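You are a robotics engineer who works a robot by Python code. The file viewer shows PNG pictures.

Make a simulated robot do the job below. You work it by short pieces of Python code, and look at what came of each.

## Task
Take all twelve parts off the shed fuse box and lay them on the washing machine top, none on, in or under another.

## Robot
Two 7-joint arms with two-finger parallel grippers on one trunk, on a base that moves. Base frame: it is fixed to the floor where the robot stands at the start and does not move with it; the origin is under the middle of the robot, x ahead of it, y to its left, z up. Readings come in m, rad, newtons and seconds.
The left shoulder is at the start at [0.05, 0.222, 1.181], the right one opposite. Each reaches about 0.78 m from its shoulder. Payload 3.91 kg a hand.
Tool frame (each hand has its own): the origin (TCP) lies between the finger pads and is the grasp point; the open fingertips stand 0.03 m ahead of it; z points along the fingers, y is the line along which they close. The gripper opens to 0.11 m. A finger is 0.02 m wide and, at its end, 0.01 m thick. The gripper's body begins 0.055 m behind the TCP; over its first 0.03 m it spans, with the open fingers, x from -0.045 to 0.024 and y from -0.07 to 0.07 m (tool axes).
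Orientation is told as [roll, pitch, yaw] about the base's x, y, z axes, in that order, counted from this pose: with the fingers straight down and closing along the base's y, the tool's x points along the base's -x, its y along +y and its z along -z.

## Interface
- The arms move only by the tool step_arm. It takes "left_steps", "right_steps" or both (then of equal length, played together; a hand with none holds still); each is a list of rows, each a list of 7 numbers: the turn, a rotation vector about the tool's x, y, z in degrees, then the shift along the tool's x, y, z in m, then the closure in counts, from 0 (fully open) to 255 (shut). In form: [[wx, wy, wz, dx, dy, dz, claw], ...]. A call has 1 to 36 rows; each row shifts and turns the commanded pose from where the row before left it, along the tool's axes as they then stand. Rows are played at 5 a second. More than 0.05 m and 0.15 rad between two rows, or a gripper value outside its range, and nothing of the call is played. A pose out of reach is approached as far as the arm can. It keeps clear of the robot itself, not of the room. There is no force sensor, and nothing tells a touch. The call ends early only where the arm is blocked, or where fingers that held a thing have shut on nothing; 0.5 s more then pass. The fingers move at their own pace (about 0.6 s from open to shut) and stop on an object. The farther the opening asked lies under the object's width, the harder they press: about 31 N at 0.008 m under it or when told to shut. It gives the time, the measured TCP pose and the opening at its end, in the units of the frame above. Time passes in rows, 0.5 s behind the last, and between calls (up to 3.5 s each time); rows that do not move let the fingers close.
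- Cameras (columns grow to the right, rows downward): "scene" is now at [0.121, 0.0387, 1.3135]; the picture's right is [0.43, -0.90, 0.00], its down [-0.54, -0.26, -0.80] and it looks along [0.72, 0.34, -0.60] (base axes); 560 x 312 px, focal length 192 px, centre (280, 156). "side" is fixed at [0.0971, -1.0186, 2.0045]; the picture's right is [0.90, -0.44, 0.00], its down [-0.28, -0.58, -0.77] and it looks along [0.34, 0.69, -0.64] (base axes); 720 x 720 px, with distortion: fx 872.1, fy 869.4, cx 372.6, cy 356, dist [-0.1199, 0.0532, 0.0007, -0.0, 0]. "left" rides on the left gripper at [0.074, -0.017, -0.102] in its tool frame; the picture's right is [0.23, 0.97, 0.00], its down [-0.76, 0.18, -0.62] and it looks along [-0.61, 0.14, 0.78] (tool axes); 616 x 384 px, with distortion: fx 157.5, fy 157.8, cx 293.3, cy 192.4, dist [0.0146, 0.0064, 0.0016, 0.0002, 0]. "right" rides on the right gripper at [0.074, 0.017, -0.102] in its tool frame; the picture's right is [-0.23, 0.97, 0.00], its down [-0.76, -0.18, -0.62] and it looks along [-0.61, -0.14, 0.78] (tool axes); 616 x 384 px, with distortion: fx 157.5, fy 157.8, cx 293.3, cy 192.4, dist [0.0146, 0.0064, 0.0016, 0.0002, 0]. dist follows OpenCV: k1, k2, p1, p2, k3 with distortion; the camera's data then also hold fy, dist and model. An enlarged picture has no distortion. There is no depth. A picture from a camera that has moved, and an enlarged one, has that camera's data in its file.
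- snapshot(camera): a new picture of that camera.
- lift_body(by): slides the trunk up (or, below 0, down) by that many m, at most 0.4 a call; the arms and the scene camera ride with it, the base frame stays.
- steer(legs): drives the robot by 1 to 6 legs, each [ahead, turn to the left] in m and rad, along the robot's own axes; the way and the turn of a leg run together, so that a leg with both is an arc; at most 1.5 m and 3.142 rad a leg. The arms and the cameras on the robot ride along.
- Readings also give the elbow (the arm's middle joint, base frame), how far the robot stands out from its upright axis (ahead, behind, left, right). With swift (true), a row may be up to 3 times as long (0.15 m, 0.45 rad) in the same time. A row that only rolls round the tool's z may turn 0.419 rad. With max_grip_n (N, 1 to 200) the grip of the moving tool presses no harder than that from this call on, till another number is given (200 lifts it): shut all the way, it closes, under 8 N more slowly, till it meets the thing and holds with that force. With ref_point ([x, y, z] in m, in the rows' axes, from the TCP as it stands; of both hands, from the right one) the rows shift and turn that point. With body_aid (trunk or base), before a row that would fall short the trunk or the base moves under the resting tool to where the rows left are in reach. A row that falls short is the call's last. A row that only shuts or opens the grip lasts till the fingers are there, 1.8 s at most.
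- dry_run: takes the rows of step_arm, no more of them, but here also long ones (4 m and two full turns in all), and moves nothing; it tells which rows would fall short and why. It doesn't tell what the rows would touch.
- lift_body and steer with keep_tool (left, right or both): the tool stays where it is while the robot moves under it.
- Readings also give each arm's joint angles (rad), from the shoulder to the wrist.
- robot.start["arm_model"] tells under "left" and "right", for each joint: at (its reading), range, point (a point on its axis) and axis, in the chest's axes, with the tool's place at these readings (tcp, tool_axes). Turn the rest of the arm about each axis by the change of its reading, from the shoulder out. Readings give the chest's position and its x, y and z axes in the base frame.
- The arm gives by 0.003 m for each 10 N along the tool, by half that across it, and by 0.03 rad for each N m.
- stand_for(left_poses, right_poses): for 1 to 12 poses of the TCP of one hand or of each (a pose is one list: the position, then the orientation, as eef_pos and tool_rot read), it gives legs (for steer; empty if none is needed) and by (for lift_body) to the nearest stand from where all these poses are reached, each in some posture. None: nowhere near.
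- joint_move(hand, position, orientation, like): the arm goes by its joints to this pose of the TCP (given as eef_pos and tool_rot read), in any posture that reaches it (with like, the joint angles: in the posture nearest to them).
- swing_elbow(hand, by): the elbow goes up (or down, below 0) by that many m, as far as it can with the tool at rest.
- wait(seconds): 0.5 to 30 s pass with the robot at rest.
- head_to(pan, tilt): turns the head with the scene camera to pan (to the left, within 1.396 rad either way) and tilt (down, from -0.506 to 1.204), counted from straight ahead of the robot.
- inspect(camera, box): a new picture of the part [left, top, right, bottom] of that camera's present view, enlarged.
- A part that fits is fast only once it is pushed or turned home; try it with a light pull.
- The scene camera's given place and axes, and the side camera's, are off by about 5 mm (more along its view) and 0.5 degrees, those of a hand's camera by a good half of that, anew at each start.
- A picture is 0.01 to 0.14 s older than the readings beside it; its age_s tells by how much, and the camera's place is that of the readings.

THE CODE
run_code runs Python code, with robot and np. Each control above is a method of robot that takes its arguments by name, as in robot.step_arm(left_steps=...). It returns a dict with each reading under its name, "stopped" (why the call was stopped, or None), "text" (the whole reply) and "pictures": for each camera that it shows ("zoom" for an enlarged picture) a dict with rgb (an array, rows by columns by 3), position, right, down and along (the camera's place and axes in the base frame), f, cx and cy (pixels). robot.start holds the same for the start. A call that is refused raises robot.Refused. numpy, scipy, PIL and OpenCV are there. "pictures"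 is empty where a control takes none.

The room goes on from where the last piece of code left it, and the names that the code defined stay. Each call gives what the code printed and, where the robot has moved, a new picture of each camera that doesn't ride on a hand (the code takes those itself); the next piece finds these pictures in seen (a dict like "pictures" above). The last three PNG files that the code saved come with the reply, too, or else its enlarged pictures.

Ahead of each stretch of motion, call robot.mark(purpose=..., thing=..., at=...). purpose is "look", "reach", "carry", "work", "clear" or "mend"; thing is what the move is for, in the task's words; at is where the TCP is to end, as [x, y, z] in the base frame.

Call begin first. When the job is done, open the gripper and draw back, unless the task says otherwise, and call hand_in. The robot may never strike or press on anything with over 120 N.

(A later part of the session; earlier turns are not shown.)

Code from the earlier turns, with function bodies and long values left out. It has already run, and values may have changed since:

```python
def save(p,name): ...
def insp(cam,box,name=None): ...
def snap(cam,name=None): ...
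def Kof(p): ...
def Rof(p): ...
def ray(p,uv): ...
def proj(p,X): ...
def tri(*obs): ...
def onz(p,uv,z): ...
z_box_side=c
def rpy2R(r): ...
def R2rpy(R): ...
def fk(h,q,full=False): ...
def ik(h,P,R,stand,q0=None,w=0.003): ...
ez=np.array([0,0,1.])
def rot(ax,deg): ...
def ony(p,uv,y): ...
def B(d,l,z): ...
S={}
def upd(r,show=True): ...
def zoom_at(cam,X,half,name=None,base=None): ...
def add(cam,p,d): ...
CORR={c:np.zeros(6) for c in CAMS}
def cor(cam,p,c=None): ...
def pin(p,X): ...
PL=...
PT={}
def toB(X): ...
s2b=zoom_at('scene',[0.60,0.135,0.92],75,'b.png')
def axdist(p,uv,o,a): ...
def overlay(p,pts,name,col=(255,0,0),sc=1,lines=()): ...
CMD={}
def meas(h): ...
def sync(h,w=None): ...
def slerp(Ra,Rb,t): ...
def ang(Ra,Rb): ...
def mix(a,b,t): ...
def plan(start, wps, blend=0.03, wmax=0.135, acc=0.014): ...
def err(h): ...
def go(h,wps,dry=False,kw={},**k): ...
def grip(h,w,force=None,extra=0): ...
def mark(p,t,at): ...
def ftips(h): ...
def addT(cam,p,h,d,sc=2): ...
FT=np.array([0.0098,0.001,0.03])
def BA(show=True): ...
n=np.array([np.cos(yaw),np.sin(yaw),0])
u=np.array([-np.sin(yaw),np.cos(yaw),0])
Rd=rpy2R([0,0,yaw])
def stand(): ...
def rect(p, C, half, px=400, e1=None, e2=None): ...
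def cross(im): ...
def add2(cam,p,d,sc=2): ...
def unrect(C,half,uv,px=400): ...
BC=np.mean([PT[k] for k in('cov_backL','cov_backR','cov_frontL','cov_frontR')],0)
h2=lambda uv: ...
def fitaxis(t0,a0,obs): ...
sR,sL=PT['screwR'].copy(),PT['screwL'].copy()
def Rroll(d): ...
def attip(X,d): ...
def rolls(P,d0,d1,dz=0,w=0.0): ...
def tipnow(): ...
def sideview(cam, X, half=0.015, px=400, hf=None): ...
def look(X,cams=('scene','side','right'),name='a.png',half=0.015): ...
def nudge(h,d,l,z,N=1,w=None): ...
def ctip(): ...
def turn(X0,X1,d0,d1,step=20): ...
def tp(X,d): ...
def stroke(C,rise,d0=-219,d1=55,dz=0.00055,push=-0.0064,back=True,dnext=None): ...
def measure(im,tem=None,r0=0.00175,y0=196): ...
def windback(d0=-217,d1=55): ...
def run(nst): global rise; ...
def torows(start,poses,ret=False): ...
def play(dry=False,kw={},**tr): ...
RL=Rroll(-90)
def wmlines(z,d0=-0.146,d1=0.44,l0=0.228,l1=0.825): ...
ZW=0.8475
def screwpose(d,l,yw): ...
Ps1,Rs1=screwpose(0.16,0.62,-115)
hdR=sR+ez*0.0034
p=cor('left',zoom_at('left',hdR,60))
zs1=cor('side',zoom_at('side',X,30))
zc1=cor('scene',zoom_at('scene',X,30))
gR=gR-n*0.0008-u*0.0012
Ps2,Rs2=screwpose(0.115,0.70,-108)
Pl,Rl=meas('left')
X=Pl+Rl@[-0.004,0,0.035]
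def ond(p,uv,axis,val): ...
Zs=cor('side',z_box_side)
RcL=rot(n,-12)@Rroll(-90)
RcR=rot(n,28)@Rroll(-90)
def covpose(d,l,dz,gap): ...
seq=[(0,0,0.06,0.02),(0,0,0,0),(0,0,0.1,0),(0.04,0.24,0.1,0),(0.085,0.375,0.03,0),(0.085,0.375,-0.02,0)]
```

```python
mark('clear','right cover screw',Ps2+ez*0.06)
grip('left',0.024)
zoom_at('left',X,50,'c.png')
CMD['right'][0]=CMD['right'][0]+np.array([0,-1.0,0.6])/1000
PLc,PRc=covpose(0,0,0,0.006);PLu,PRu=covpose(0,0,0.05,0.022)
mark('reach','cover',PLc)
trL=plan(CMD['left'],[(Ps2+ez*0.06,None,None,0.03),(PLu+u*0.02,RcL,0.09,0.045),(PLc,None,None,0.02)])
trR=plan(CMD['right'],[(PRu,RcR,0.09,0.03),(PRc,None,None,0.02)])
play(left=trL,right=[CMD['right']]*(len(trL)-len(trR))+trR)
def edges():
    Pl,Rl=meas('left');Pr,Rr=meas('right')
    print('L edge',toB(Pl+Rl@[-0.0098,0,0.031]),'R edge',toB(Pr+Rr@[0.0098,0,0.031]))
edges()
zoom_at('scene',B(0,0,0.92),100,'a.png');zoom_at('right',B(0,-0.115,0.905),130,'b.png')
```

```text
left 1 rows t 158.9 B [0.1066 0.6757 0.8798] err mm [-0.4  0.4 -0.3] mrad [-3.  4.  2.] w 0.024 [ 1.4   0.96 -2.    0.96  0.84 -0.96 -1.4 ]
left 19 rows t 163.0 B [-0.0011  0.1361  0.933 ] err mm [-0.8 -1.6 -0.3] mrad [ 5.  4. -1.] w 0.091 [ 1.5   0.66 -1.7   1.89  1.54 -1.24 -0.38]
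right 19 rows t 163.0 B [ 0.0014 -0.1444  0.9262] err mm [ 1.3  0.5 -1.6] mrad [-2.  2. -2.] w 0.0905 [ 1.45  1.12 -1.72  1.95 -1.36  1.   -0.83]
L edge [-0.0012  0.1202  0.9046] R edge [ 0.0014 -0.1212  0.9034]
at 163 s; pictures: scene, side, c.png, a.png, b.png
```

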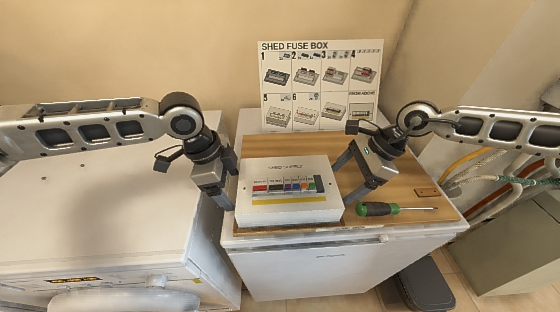

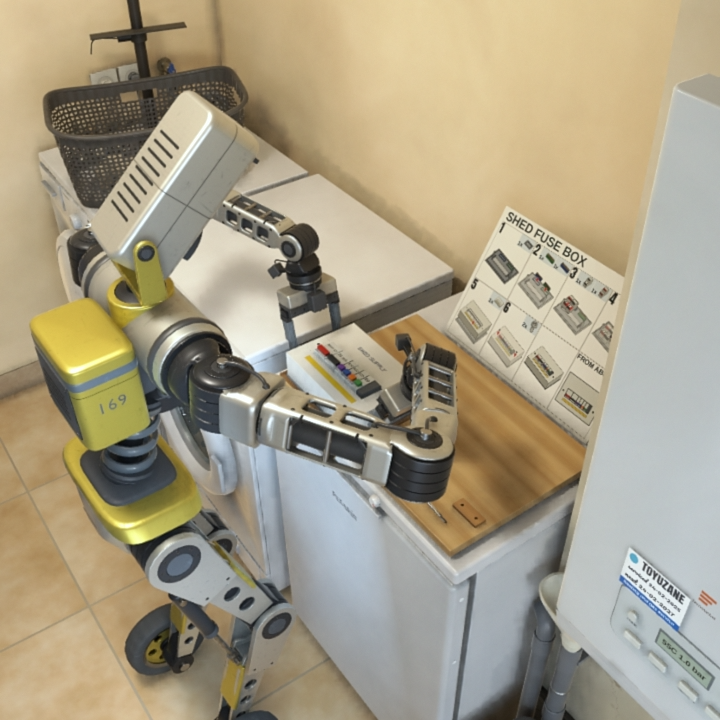

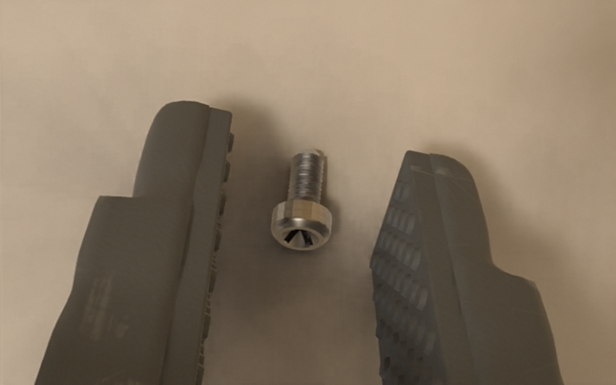

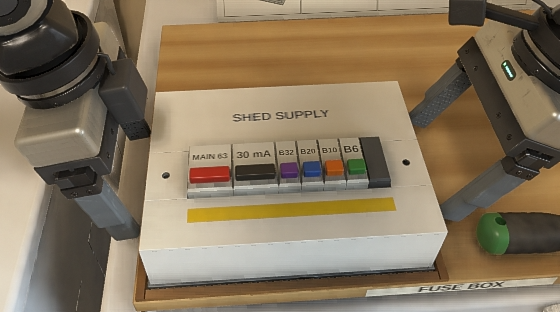

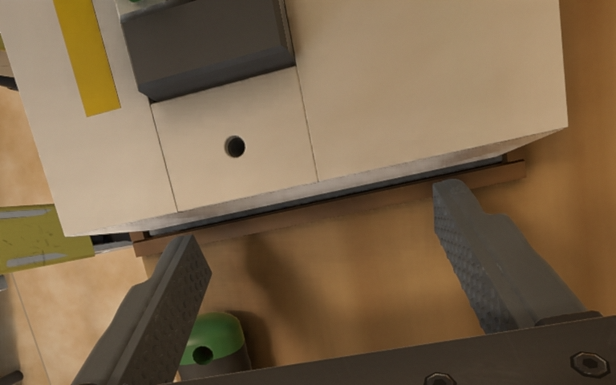

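```python
COV=[0,0,0,0.006]
def covmove(seq):
    global COV
    play(left=[[covpose(*a)[0],RcL,0.09] for a in seq],right=[[covpose(*a)[1],RcR,0.09] for a in seq]);COV=list(seq[-1]);edges()
mark('reach','cover',covpose(0,0,0,-0.0045)[0])
covmove([(0,0,0,g) for g in(0.002,-0.001,-0.003,-0.0045)])
zoom_at('right',B(0,-0.115,0.905),130,'b.png');zoom_at('left',B(0,0.115,0.905),130,'a.png')
```

```text
left 4 rows t 164.0 B [0.001  0.1304 0.9323] err mm [ 0.3  3.4 -1. ] mrad [11.  4. -2.] w 0.091 [ 1.5   0.64 -1.69  1.88  1.54 -1.25 -0.37]
right 4 rows t 164.0 B [-0.0005 -0.1383  0.9258] err mm [ 0.2 -4.1 -1.9] mrad [-11.  -1.  -2.] w 0.0905 [ 1.45  1.1  -1.72  1.96 -1.38  1.   -0.79]
L edge [0.0009 0.1147 0.9038] R edge [-0.0005 -0.1153  0.9028]
at 164 s; pictures: scene, side, b.png, a.png
```

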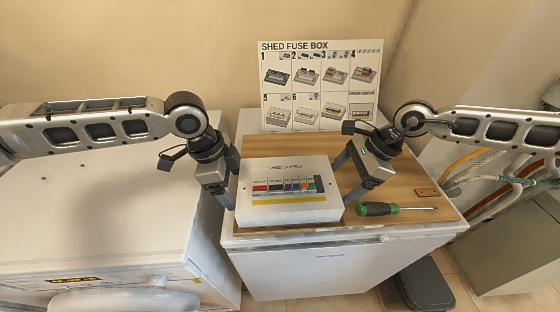

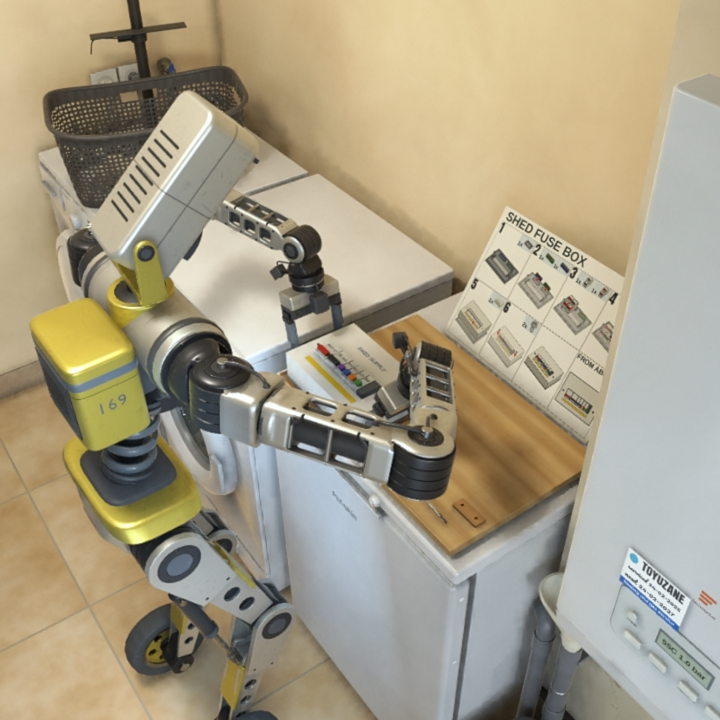

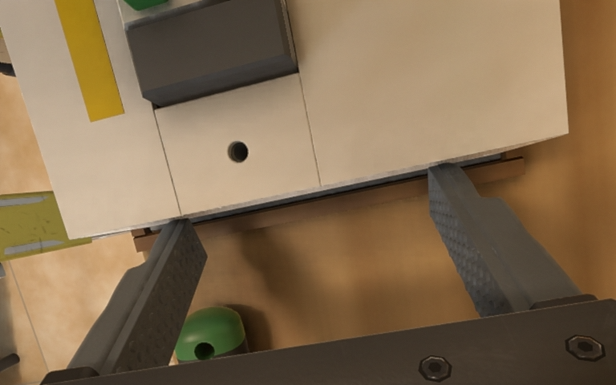

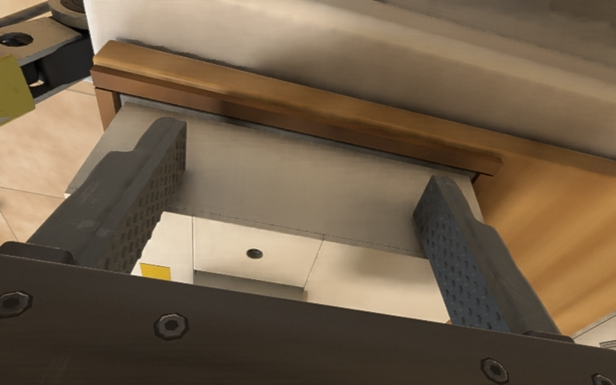

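```python
G=-0.0045
mark('carry','cover',covpose(0.085,0.375,-0.019,G)[0])
covmove([(0,0,z,G) for z in(0.002,0.005,0.009,0.014,0.019,0.023)])
zoom_at('scene',B(0,0,0.92),100,'a.png');zoom_at('left',B(0,0.115,0.915),130,'b.png')
```

```text
left 6 rows t 166.2 B [-0.0011  0.127   0.9564] err mm [-1.1 -0.2  0.1] mrad [-1. -0. -0.] w 0.091 [ 1.54  0.64 -1.66  1.9   1.59 -1.28 -0.36]
right 6 rows t 166.2 B [-0.0009 -0.136   0.9511] err mm [-0.6 -1.9  0.3] mrad [-1. -0. -2.] w 0.0905 [ 1.49  1.11 -1.68  1.98 -1.34  1.04 -0.77]
L edge [-0.0011  0.1109  0.9281] R edge [-0.0009 -0.1128  0.9283]
at 166 s; pictures: scene, side, a.png, b.png
```

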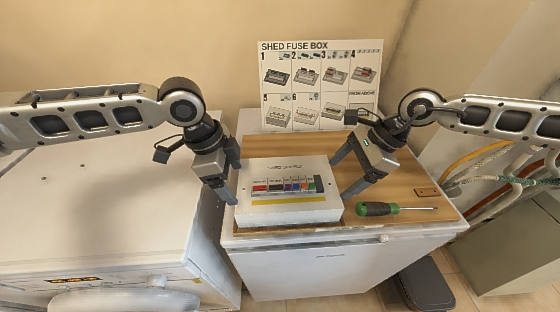

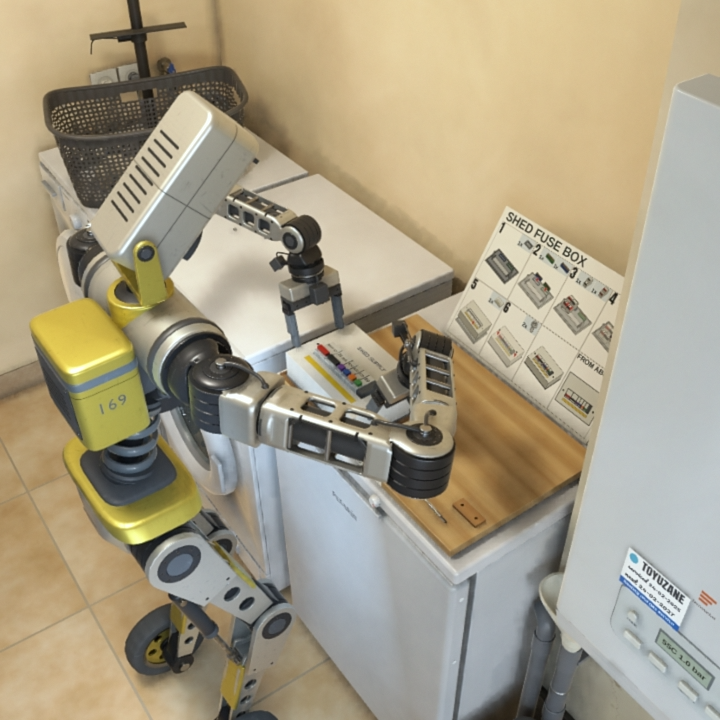

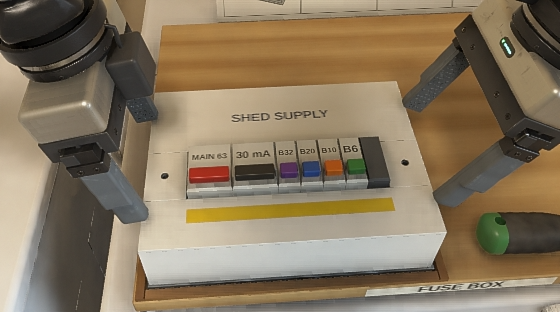

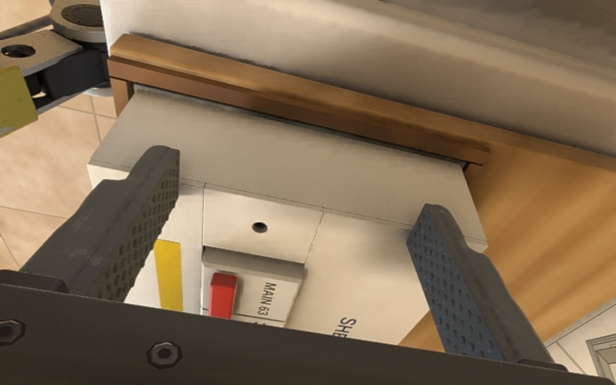

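```python
zb=insp('side',[280,310,440,460]);save(np.hstack([z_box_side['rgb'][60:660,0:480],zb['rgb'][60:660,0:480]]),'a.png')
old=(RcL,RcR)
RcL=rot(n,-33)@Rd;RcR=rot(n,40)@Rd;WL,WR=0.095,0.08
def covpose(d,l,dz,gap):
    cl=B(d,l+0.1155+gap,0.894+dz);cr=B(d,l-0.1155-gap,0.894+dz)
    return cl-RcL@[0,WL/2,0.031],cr-RcR@[0,-WR/2,0.031]
for a in[(0,0,0,0),(0,0,0.1,0),(0.08,0.37,0.1,0),(0.08,0.37,-0.02,0)]:
    PLc,PRc=covpose(*a)
    print(a,toB(PLc),toB(PRc));print('  ',*ik('left',PLc,RcL,stand(),[1.5,0.7,-1.6,1.7,1.6,-1.3,1]));print('  ',*ik('right',PRc,RcR,stand(),[1.5,0.7,-1.6,1.7,-1.4,1,-2.2]))
seq=[(0,0,0.06,0.03),(0,0,0,0),(0,0,0.1,-0.008),(0.04,0.24,0.1,-0.008),(0.08,0.37,0.03,-0.008),(0.08,0.37,-0.02,-0.008)]
print(robot.dry_run(left_steps=torows(CMD['left'],[[covpose(*a)[0],RcL,WL] for a in seq]),right_steps=torows(CMD['right'],[[covpose(*a)[1],RcR,WR] for a in seq]))['text'])
```

```text
(0, 0, 0, 0) [-0.      0.0925  0.9459] [-0.     -0.1048  0.9435]
   [ 1.3321  0.7259 -1.5327  1.8955  1.6353 -0.9973  1.0551] 1.8922774053289716e-05 [0.3971 0.5571 1.1258]
   [ 1.3285  1.0977 -1.5911  1.9467 -1.2194  0.8897 -2.4834] 3.3886834098722295e-05 [ 0.497  -0.3239  1.1436]
(0, 0, 0.1, 0) [-0.      0.0925  1.0459] [-0.     -0.1048  1.0435]
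   [ 1.5145  0.7302 -1.4203  1.926   1.8076 -1.1641  1.1283] 1.4729561322483682e-05 [0.4021 0.5593 1.1706]
   [ 1.5175  1.1253 -1.4791  1.9971 -1.1053  1.0868 -2.3484] 2.8296589083254e-05 [ 0.4952 -0.3285  1.1749]
(0.08, 0.37, 0.1, 0) [0.08   0.4625 1.0459] [0.08   0.2652 1.0435]
   [ 1.5005  1.0451 -1.3411  0.9674  2.0251 -1.7343 -0.0344] 0.0001103341081439846 [0.322  0.608  1.1737]
   [ 1.5508 -0.1565 -1.5015  0.9532 -1.3003  0.9929 -2.0963] 0.00010290355220729511 [0.5709 0.0201 1.1764]
(0.08, 0.37, -0.02, 0) [0.08   0.4625 0.9259] [0.08   0.2652 0.9235]
   [ 1.2516  1.0024 -1.3528  0.898   2.0399 -1.5253 -0.201 ] 0.0001332467953311561 [0.3264 0.6014 1.1295]
   [ 1.3219 -0.1914 -1.5741  0.8489 -1.372   0.8488 -2.2379] 0.00012850325541309313 [0.5577 0.0278 1.1098]
every row is in reach
at 166 s; pictures: scene, side, a.png
```

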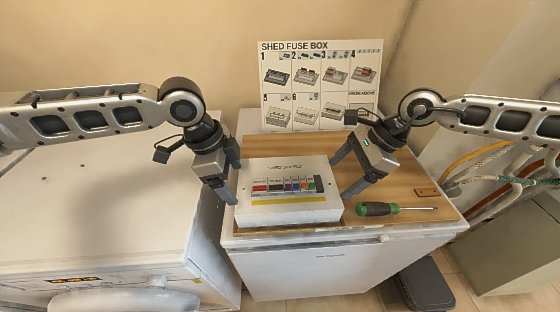

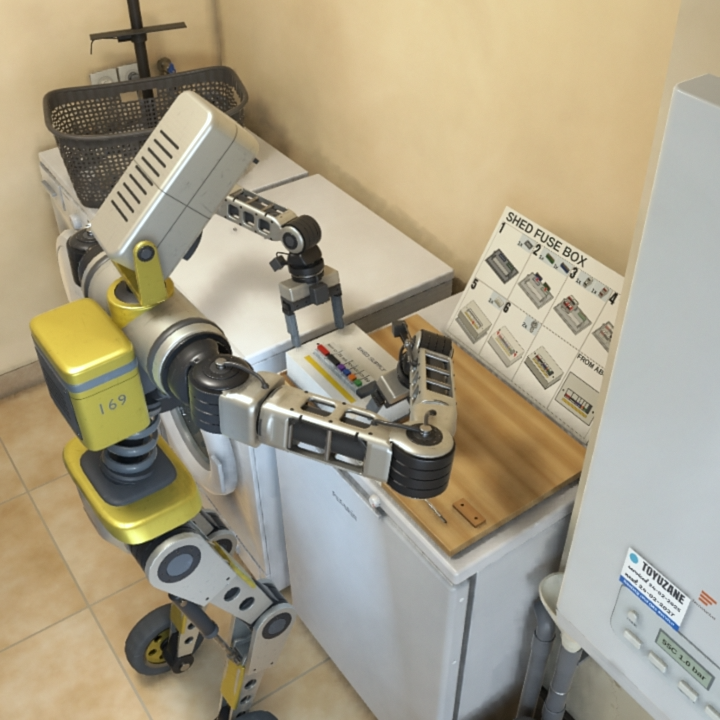

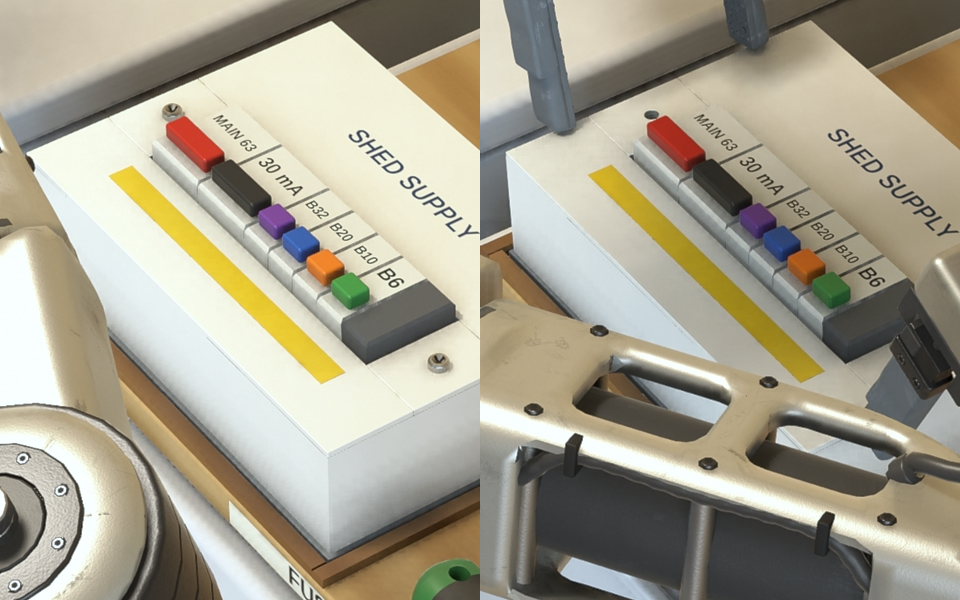

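```python
def edges():
    Pl,Rl=meas('left');Pr,Rr=meas('right')
    print('L edge',toB(Pl+Rl@[0,S['left_width']/2,0.031]),'R edge',toB(Pr+Rr@[0,-S['right_width']/2,0.031]))
def covmove(seq):
    global COV
    play(left=[[covpose(*a)[0],RcL,WL] for a in seq],right=[[covpose(*a)[1],RcR,WR] for a in seq]);COV=list(seq[-1]);edges()
D0=0.001
PLc,PRc=covpose(D0,0,0,0.004);PLu,PRu=covpose(D0,0,0.04,0.022)
mark('mend','cover',PLc)
trL=plan(CMD['left'],[(CMD['left'][0]+ez*0.035+u*0.012,slerp(old[0],RcL,0.15),None,0.025),(PLu,RcL,WL,0.03),(PLc,None,None,0.02)],blend=0.012)
trR=plan(CMD['right'],[(CMD['right'][0]+ez*0.04-u*0.012,slerp(old[1],RcR,0.15),None,0.025),(PRu,RcR,WR,0.03),(PRc,None,None,0.02)],blend=0.012)
def clear_cover(tr):
    m=1
    for P,R,w in tr:
        for x in(-.01,.01):
            for y in(-w/2-.011,-w/2,w/2,w/2+.011):
                d,l,z=toB(P+R@[x,y,0.032])
                m=min(m,max(abs(l)-0.1155,z-0.9255),max(abs(l)-0.081,z-0.935),max(abs(l)-0.081,z-0.944,abs(d+0.028)-0.007))
    return m
print(clear_cover(trL[1:]),clear_cover(trR[1:]))
assert min(clear_cover(trL[1:]),clear_cover(trR[1:]))>0.002
play(left=trL,right=trR,kw={'max_grip_n':200});edges()
G=-0.008
covmove([(D0,0,0,g) for g in(0.0,-0.003,-0.006,G)])
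zoom_at('scene',B(0,0,0.92),100,'a.png');zoom_at('left',B(0,0.115,0.915),130,'b.png');zoom_at('right',B(0,-0.115,0.915),130,'c.png')
```

```text
0.0034553609649849437 0.0033572123903134188
left 16 rows t 170.5 B [0.0002 0.0946 0.9463] err mm [-0.4 -1.9  0.4] mrad [-2.  3.  3.] w 0.0937 [ 1.45  0.73 -1.68  1.9   1.72 -0.91  1.03]
right 16 rows t 170.5 B [ 0.0004 -0.1092  0.944 ] err mm [-0.5 -0.5  0.6] mrad [-2. -1. -2.] w 0.0815 [ 1.32  1.11 -1.58  1.95 -1.22  0.9  -2.49]
L edge [0.     0.117  0.8947] R edge [ 0.0004 -0.1206  0.8941]
left 4 rows t 171.9 B [0.0012 0.0909 0.9471] err mm [-0.9  6.3  1.2] mrad [24.  8.  4.] w 0.0951 [ 1.47  0.7  -1.69  1.89  1.7  -0.92  1.07]
right 4 rows t 171.9 B [ 0.003  -0.1025  0.9429] err mm [ 3.  -5.3 -0.5] mrad [-21.  -2.  -7.] w 0.0805 [ 1.33  1.09 -1.58  1.95 -1.25  0.9  -2.44]
L edge [0.0009 0.1152 0.8958] R edge [ 0.0028 -0.1145  0.8935]
at 172 s; pictures: scene, side, a.png, b.png, c.png
```

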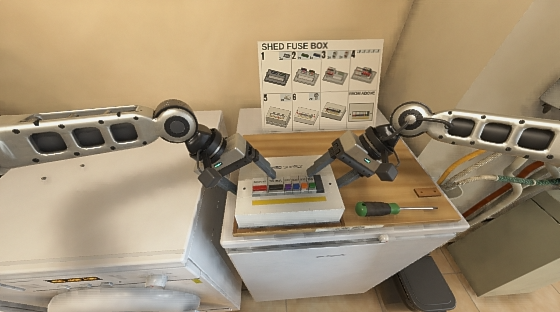

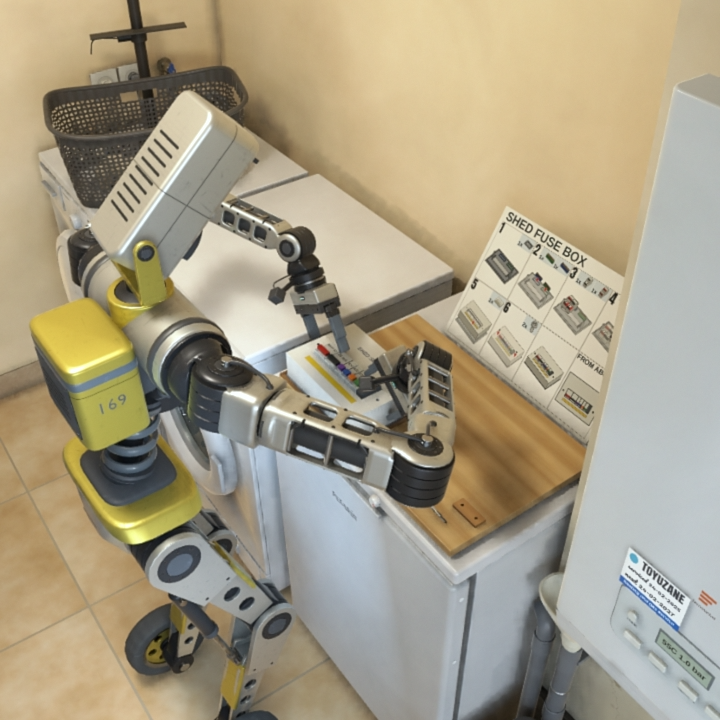

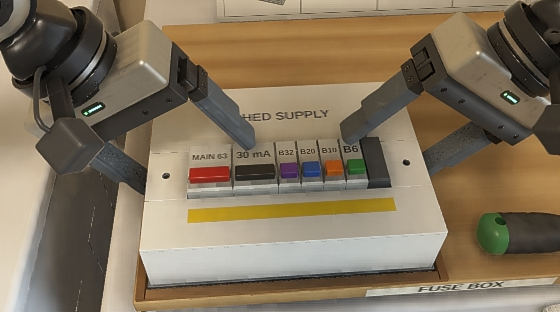

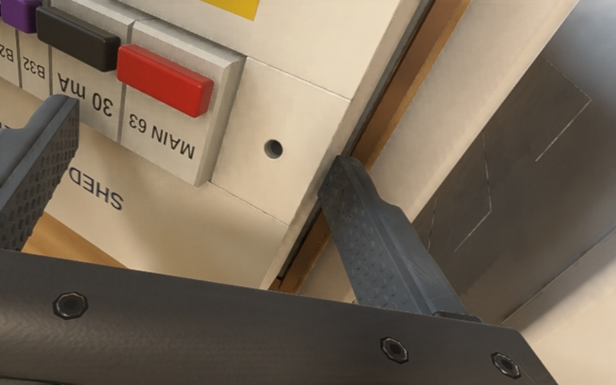

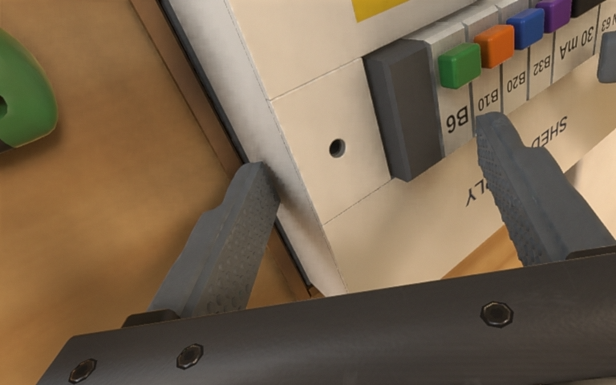

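```python
mark('carry','cover',covpose(0.08,0.37,-0.019,G)[0])
covmove([(D0,0,z,G) for z in(0.0015,0.0035,0.0055,0.007)])
zoom_at('scene',B(0,0,0.92),100,'a.png');zoom_at('left',B(0,0.115,0.922),130,'b.png');zoom_at('right',B(0,-0.115,0.922),130,'c.png')
```

```text
left 4 rows t 173.1 B [0.0027 0.0893 0.9521] err mm [ 0.8  5.  -0.8] mrad [26. 11.  4.] w 0.0958 [ 1.48  0.7  -1.68  1.89  1.7  -0.94  1.08]
right 4 rows t 173.1 B [ 0.0019 -0.1024  0.9494] err mm [ 1.9 -5.4 -1. ] mrad [-21.  -2.  -7.] w 0.0805 [ 1.34  1.09 -1.58  1.96 -1.25  0.91 -2.43]
L edge [0.0022 0.114  0.9007] R edge [ 0.0017 -0.1144  0.9   ]
at 173 s; pictures: scene, side, a.png, b.png, c.png
```

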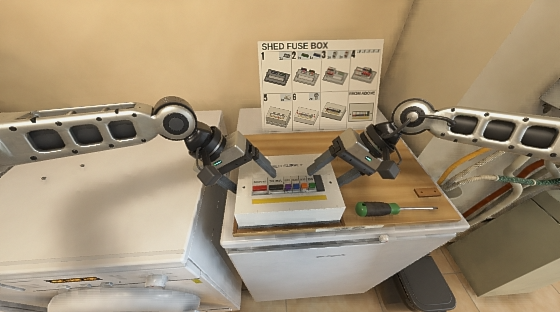

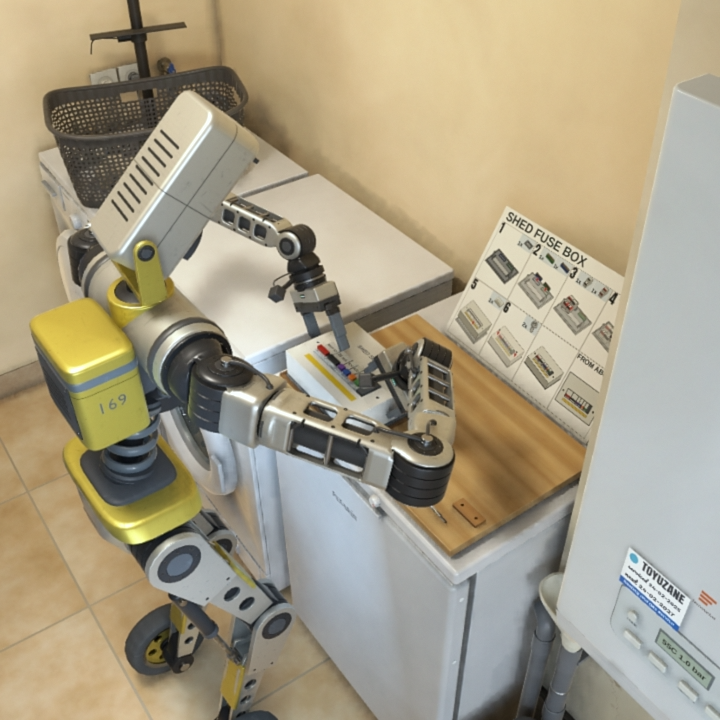

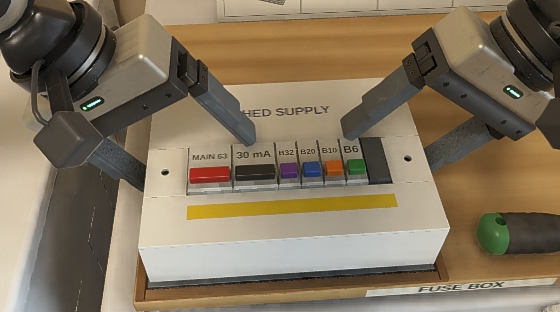

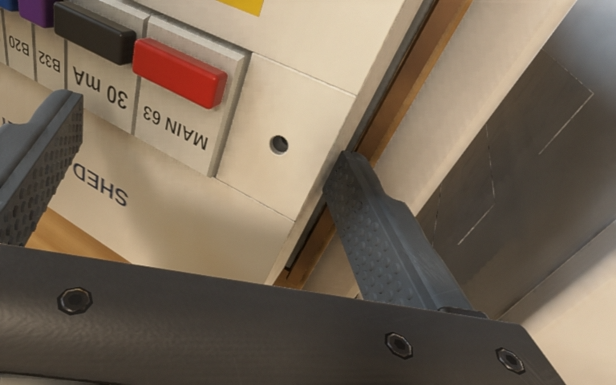

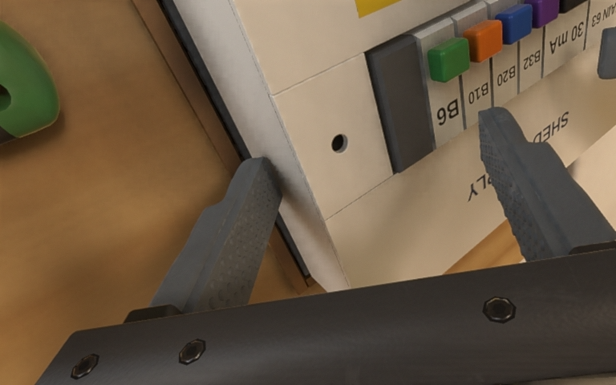

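```python
covmove([(D0,0,z,G) for z in(0.011,0.018,0.028,0.042,0.058,0.074,0.087,0.095,0.098)])
zoom_at('scene',B(0,0,0.97),130,'a.png');zoom_at('left',B(0,0.115,1.013),130,'b.png');zoom_at('side',B(0,0,0.95),90,'c.png')
```

```text
left 9 rows t 175.3 B [0.0015 0.09   1.0427] err mm [-0.4  5.4 -1.2] mrad [26.  8.  2.] w 0.0959 [ 1.64  0.71 -1.58  1.92  1.86 -1.09  1.12]
right 9 rows t 175.3 B [ 0.0009 -0.1027  1.0395] err mm [ 1.  -5.8 -1.9] mrad [-23.  -2.  -7.] w 0.0808 [ 1.52  1.11 -1.48  2.   -1.14  1.09 -2.31]
L edge [0.0013 0.1147 0.9912] R edge [ 0.0007 -0.1148  0.9901]
at 175 s; pictures: scene, side, a.png, b.png, c.png
```

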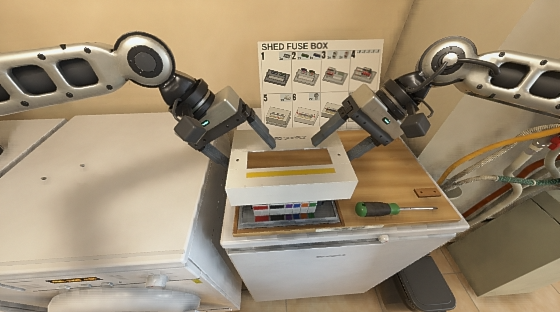

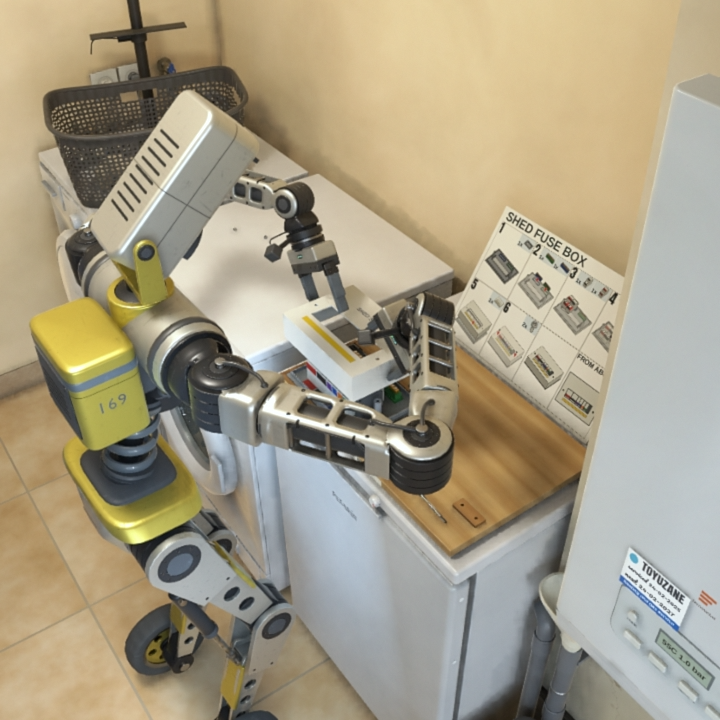

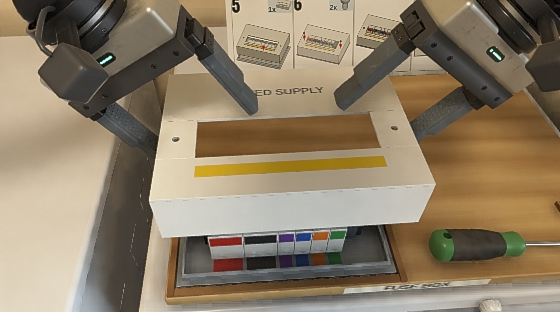

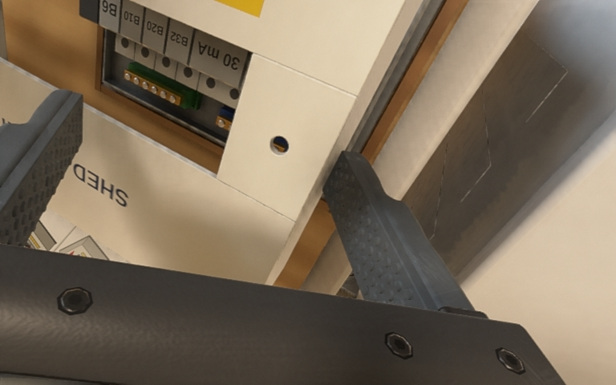

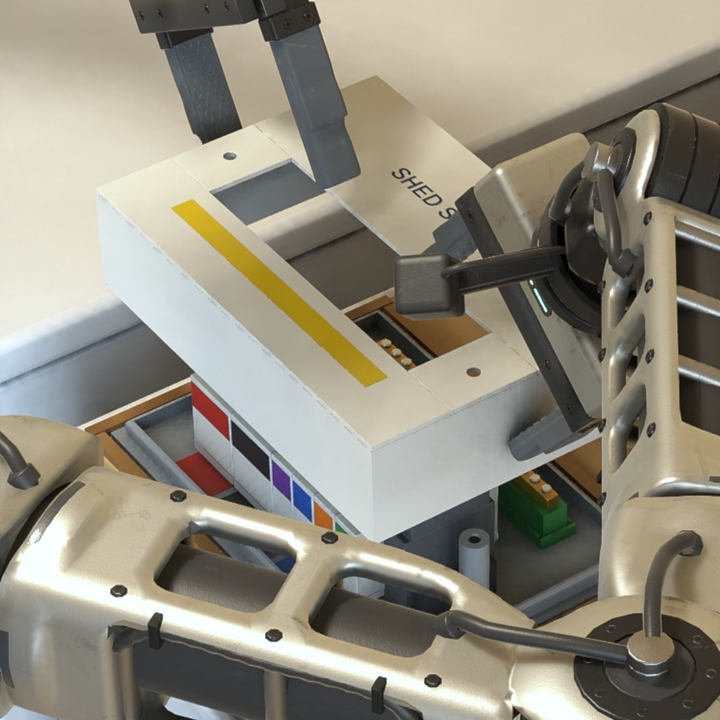

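```python
I3=np.eye(3)
path=plan([np.array([D0,0,0.098]),I3,0],[([0.058,0.27,0.098],None,None,0.028),([0.08,0.37,0.04],None,None,0.025),([0.08,0.37,-0.010],None,None,0.015),([0.08,0.37,-0.019],None,None,0.003)],blend=0.04,acc=0.007)
print(len(path))
covmove([(*p[0],G) for p in path])
zoom_at('scene',B(0.08,0.37,0.87),100,'a.png');zoom_at('left',B(0.08,0.485,0.896),130,'b.png');zoom_at('side',B(0.08,0.37,0.87),80,'c.png')
```

```text
23
left 23 rows t 180.2 B [0.0775 0.4605 0.9264] err mm [-3.5  5.4 -0.5] mrad [22.  4.  9.] w 0.0954 [ 1.34  1.02 -1.51  0.95  2.11 -1.47 -0.18]
right 23 rows t 180.2 B [0.0834 0.267  0.9224] err mm [ 4.5 -5.5 -2. ] mrad [-21.  -5.  -1.] w 0.0806 [ 1.33 -0.22 -1.59  0.81 -1.36  0.86 -2.24]
L edge [0.0773 0.4847 0.8749] R edge [0.0835 0.255  0.873 ]
at 180 s; pictures: scene, side, a.png, b.png, c.png
```

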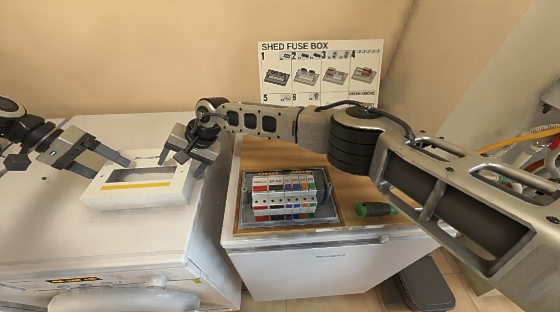

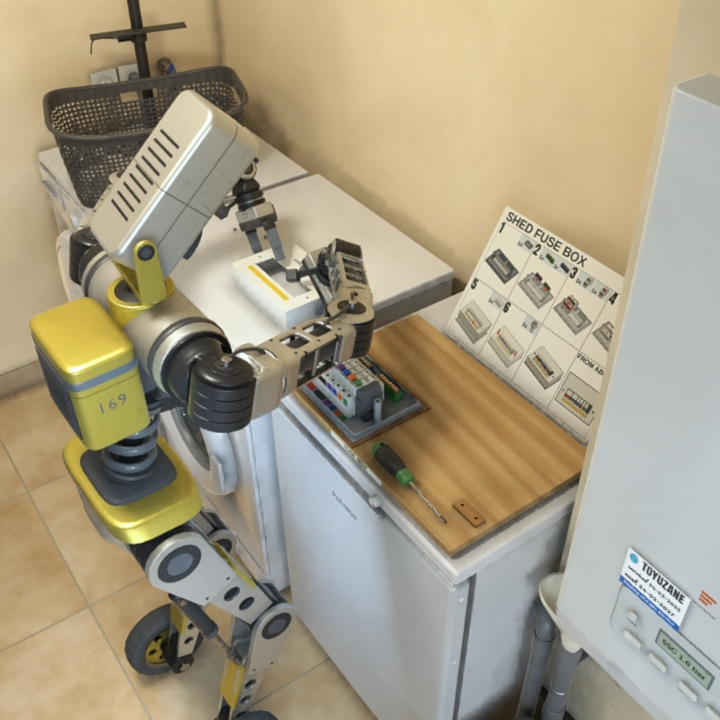

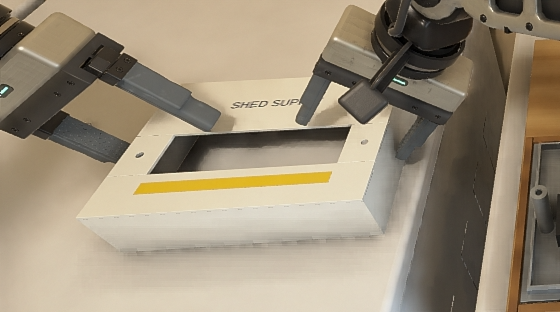

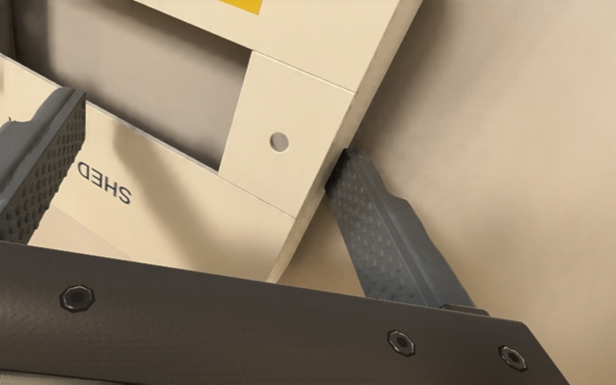

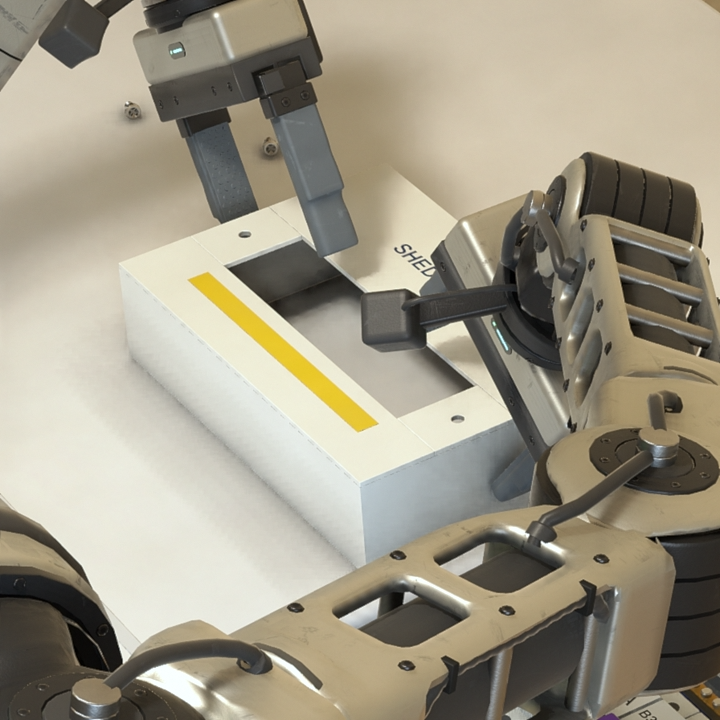

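```python
oc=cor('scene',zoom_at('scene',B(0,0,0.89),62));overlay(oc,[],'a.png',sc=2)
os_=cor('side',zoom_at('side',B(0,-0.03,0.89),60,'b.png'))
a=cor('scene',zoom_at('scene',B(0.08,0.37,0.87),100));c_=cor('side',zoom_at('side',B(0.08,0.37,0.87),80))
for s_,h_ in[((119,264),(76,218)),((361,485),(356,197)),((189,281),(132,195.5)),((361,432),(330,183))]:
    X,e=tri((c_,s_),(a,h_));print(toB(X),e)
```

```text
[0.0013 0.4908 0.9   ] [0.0001 0.0001]
[0.0095 0.2649 0.8941] [0.0016 0.0016]
[0.0258 0.4629 0.8949] [0.0002 0.0002]
[0.0224 0.2879 0.9035] [0.0011 0.0011]
at 180 s; pictures: a.png, b.png
```

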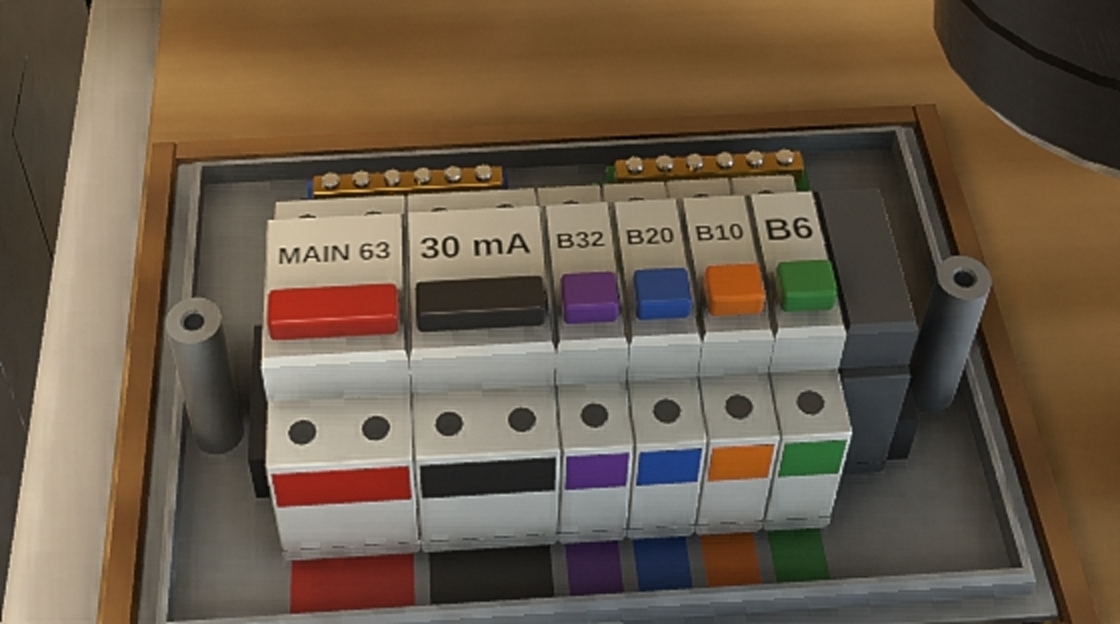

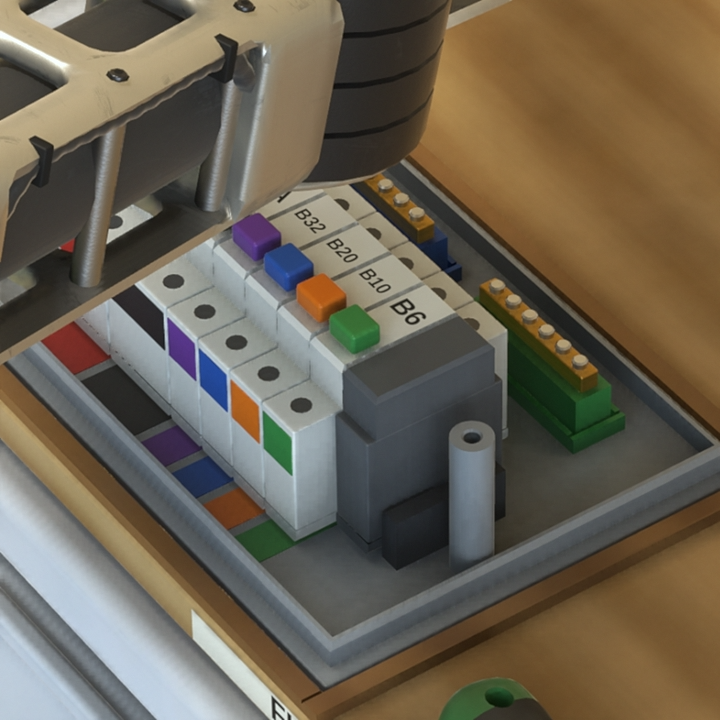

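```python
F={'post':((472,437),(964,277)),'dotB6':((301,405),(811,402)),'dotB10':((268,373),(738,406)),'dotB32':((204,312),(594,415)),
'blank_top_FR':((366,391),(918,322)),'blank_top_BR':((494,344),(879,187)),'blank_sh_FR':((367,444),(911,371)),'blank_bot_FR':((368,551),(883,470)),
'B6_sh_FR':((290,436),(851,432)),'B6_bot_FR':((297,538),(829,527)),'B6_sh_BR':((507,328),(795,175)),
'gbar_s6':((579,361),(786,156)),'gbar_s1':((497,285),(634,163)),'bbar_s6':((416,213),(484,172)),'bbar_s4':((386,185),(422,175)),
'green_floor_FR':((260,560),(828,578))}
for k,(s_,h_) in F.items():
    X,e=tri((os_,s_),(oc,h2(h_)));print(k,toB(X),e[0].round(4))
print('nose edges',[toB(onz(oc,h2(uv),0.9345)).round(4) for uv in[(268,218),(405,212),(545,205),(614,201),(683,197),(750,194),(817,191),(262,357),(408,350),(555,342)]])
print('post L',toB(onz(oc,h2((194,320)),0.9235)))
for uv in[(577,451),(625,428),(577,436),(625,413),(577,403),(610,388),(582,391),(597,386),(582,379),(598,371),(480,285)]:
    print(uv,[toB(ond(os_,uv,u,l)).round(4) for l in(-0.075,-0.08)])
```

```text
post [-0.0137 -0.1002  0.922 ] 0.0002
dotB6 [-0.0458 -0.0541  0.9183] 0.0001
dotB10 [-0.0457 -0.0358  0.9182] 0.0002
dotB32 [-0.0458  0.0002  0.9179] 0.0002
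blank_top_FR [-0.0384 -0.0794  0.9391] 0.0005
blank_top_BR [ 0.0086 -0.0806  0.9341] 0.0001
blank_sh_FR [-0.0393 -0.0808  0.9187] 0.0005
blank_bot_FR [-0.04   -0.0806  0.8726] 0.0002
B6_sh_FR [-0.0551 -0.0625  0.9172] 0.0009
B6_bot_FR [-0.0551 -0.0628  0.8725] 0.0006
B6_sh_BR [ 0.0264 -0.0631  0.9188] 0.0002
gbar_s6 [ 0.052  -0.0678  0.8954] 0.0002
gbar_s1 [ 0.0526 -0.0223  0.895 ] 0.0002
bbar_s6 [0.0521 0.0224 0.8952] 0.0001
bbar_s4 [0.0528 0.0408 0.8944] 0.0001
green_floor_FR [-0.0676 -0.0607  0.8685] 0.0004
nose edges [array([0.0085, 0.0807, 0.9345]), array([0.0081, 0.045 , 0.9345]), array([0.0079, 0.0083, 0.9345]), array([ 0.0081, -0.0099,  0.9345]), array([ 0.0082, -0.0282,  0.9345]), array([ 0.008 , -0.0459,  0.9345]), array([ 0.0078, -0.0638,  0.9345]), array([-0.0342,  0.0808,  0.9345]), array([-0.0345,  0.0453,  0.9345]), array([-0.0346,  0.0092,  0.9345])]
post L [-0.0145  0.0999  0.9235]
(577, 451) [array([ 0.0462, -0.075 ,  0.8645]), array([ 0.0423, -0.08  ,  0.8704])]
(625, 428) [array([ 0.0656, -0.075 ,  0.8641]), array([ 0.0616, -0.08  ,  0.87  ])]
(577, 436) [array([ 0.046 , -0.075 ,  0.8712]), array([ 0.0422, -0.08  ,  0.877 ])]
(625, 413) [array([ 0.0654, -0.075 ,  0.8708]), array([ 0.0615, -0.08  ,  0.8766])]
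(577, 403) [array([ 0.0458, -0.075 ,  0.8856]), array([ 0.042 , -0.08  ,  0.8914])]
(610, 388) [array([ 0.059 , -0.075 ,  0.8851]), array([ 0.0551, -0.08  ,  0.8908])]
(582, 391) [array([ 0.0477, -0.075 ,  0.8898]), array([ 0.0439, -0.08  ,  0.8955])]
(597, 386) [array([ 0.0537, -0.075 ,  0.8887]), array([ 0.0498, -0.08  ,  0.8945])]
(582, 379) [array([ 0.0476, -0.075 ,  0.895 ]), array([ 0.0438, -0.08  ,  0.9007])]
(598, 371) [array([ 0.054, -0.075,  0.895]), array([ 0.0501, -0.08  ,  0.9007])]
(480, 285) [array([ 0.0073, -0.075 ,  0.9551]), array([ 0.0037, -0.08  ,  0.9605])]
at 180 s; pictures: none, as the robot has not moved
```

```python
DM=-0.0143
RP=rot(n,60)@Rroll(-90)
Ppost=B(-0.0140,-0.0955,0.905)-RP[:,2]*0.031
gB=B(DM,-0.0755,0.9525)
mark('clear','cover',covpose(0.08,0.37,0.09,0.02)[0])
rel=[(0.08,0.37,-0.0203,-0.006),(0.08,0.37,-0.021,-0.002),(0.08,0.37,-0.021,0.004)]
trL=[[covpose(*a)[0],RcL,WL] for a in rel];trR=[[covpose(*a)[1],RcR,WR] for a in rel]
up=covpose(0.08,0.37,0.085,0.018);o1=covpose(0.08,0.37,-0.015,0.013)
trR+=plan(trR[-1],[(o1[1],None,None,0.015),(up[1],None,None,0.035),(B(-0.014,-0.19,1.01),RP,0.035,0.045),(Ppost-RP[:,2]*0.045,None,None,0.03),(Ppost-RP[:,2]*0.018,None,0.032,0.015)])
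trL+=plan(trL[-1],[(o1[0],None,None,0.015),(up[0],None,None,0.02),(gB+ez*0.075+u*0.04,RL,0.064,0.04),(gB+ez*0.035,None,None,0.02)])
print(len(trL),len(trR))
play(left=trL,right=trR,dry=True)
play(left=trL[:3],right=trR[:3])
mark('reach','blank module',gB)
play(left=trL[3:],right=trR[3:])
def boxpts(l0,l1,z=0.9345): return [B(DM+d,l,z) for d in(-0.0205,0.0205) for l in(l0,l1)]
def handview(X,pts,name,h='left',hf=90):
    p=cor(h,zoom_at(h,X,hf));overlay(p,pts,name,sc=2);return p
def foot(z,h='left'):
    P,R=meas(h);w=S[h+'_width']/2
    c=[P+R@[x,y,0] for x,y in[(-.01,-w),(.01,-w),(.01,w),(-.01,w)]]
    for X in c:X[2]=z
    return list(zip(c,c[1:]+c[:1]))
p=cor('left',zoom_at('left',B(DM,-0.072,0.9345),90));overlay(p,boxpts(-0.081,-0.063),'a.png',sc=2,lines=foot(0.9345));lv=p
rv=handview(B(-0.014,-0.1,0.915),[B(-0.014,-0.1,0.922)],'b.png','right')
```

```text
26 24
26 rows every row is in reach
left 3 rows t 181.3 B [0.0791 0.4663 0.9251] err mm [-0.9 -0.4  0.2] mrad [-2.  1.  1.] w 0.0936 [ 1.32  1.   -1.5   0.88  2.13 -1.5  -0.23]
right 3 rows t 181.3 B [0.0797 0.2608 0.9216] err mm [-0.2 -0.5 -0.9] mrad [ 5.  1. -2.] w 0.079 [ 1.32 -0.17 -1.59  0.88 -1.36  0.83 -2.22]
left 23 rows t 186.3 B [-0.0153 -0.0747  0.9877] err mm [-1.1  0.6  0.2] mrad [-2. -2. -2.] w 0.0639 [ 1.63 -0.14 -1.65  1.35  1.64 -1.5  -0.12]
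right 23 rows t 186.3 B [-0.0142 -0.1375  0.9281] err mm [-0.3  0.4 -1.4] mrad [ 3.  3. -1.] w 0.032 [ 1.08  1.24 -1.52  1.84 -0.66  0.82 -1.58]
at 186 s; pictures: scene, side, a.png, b.png
```

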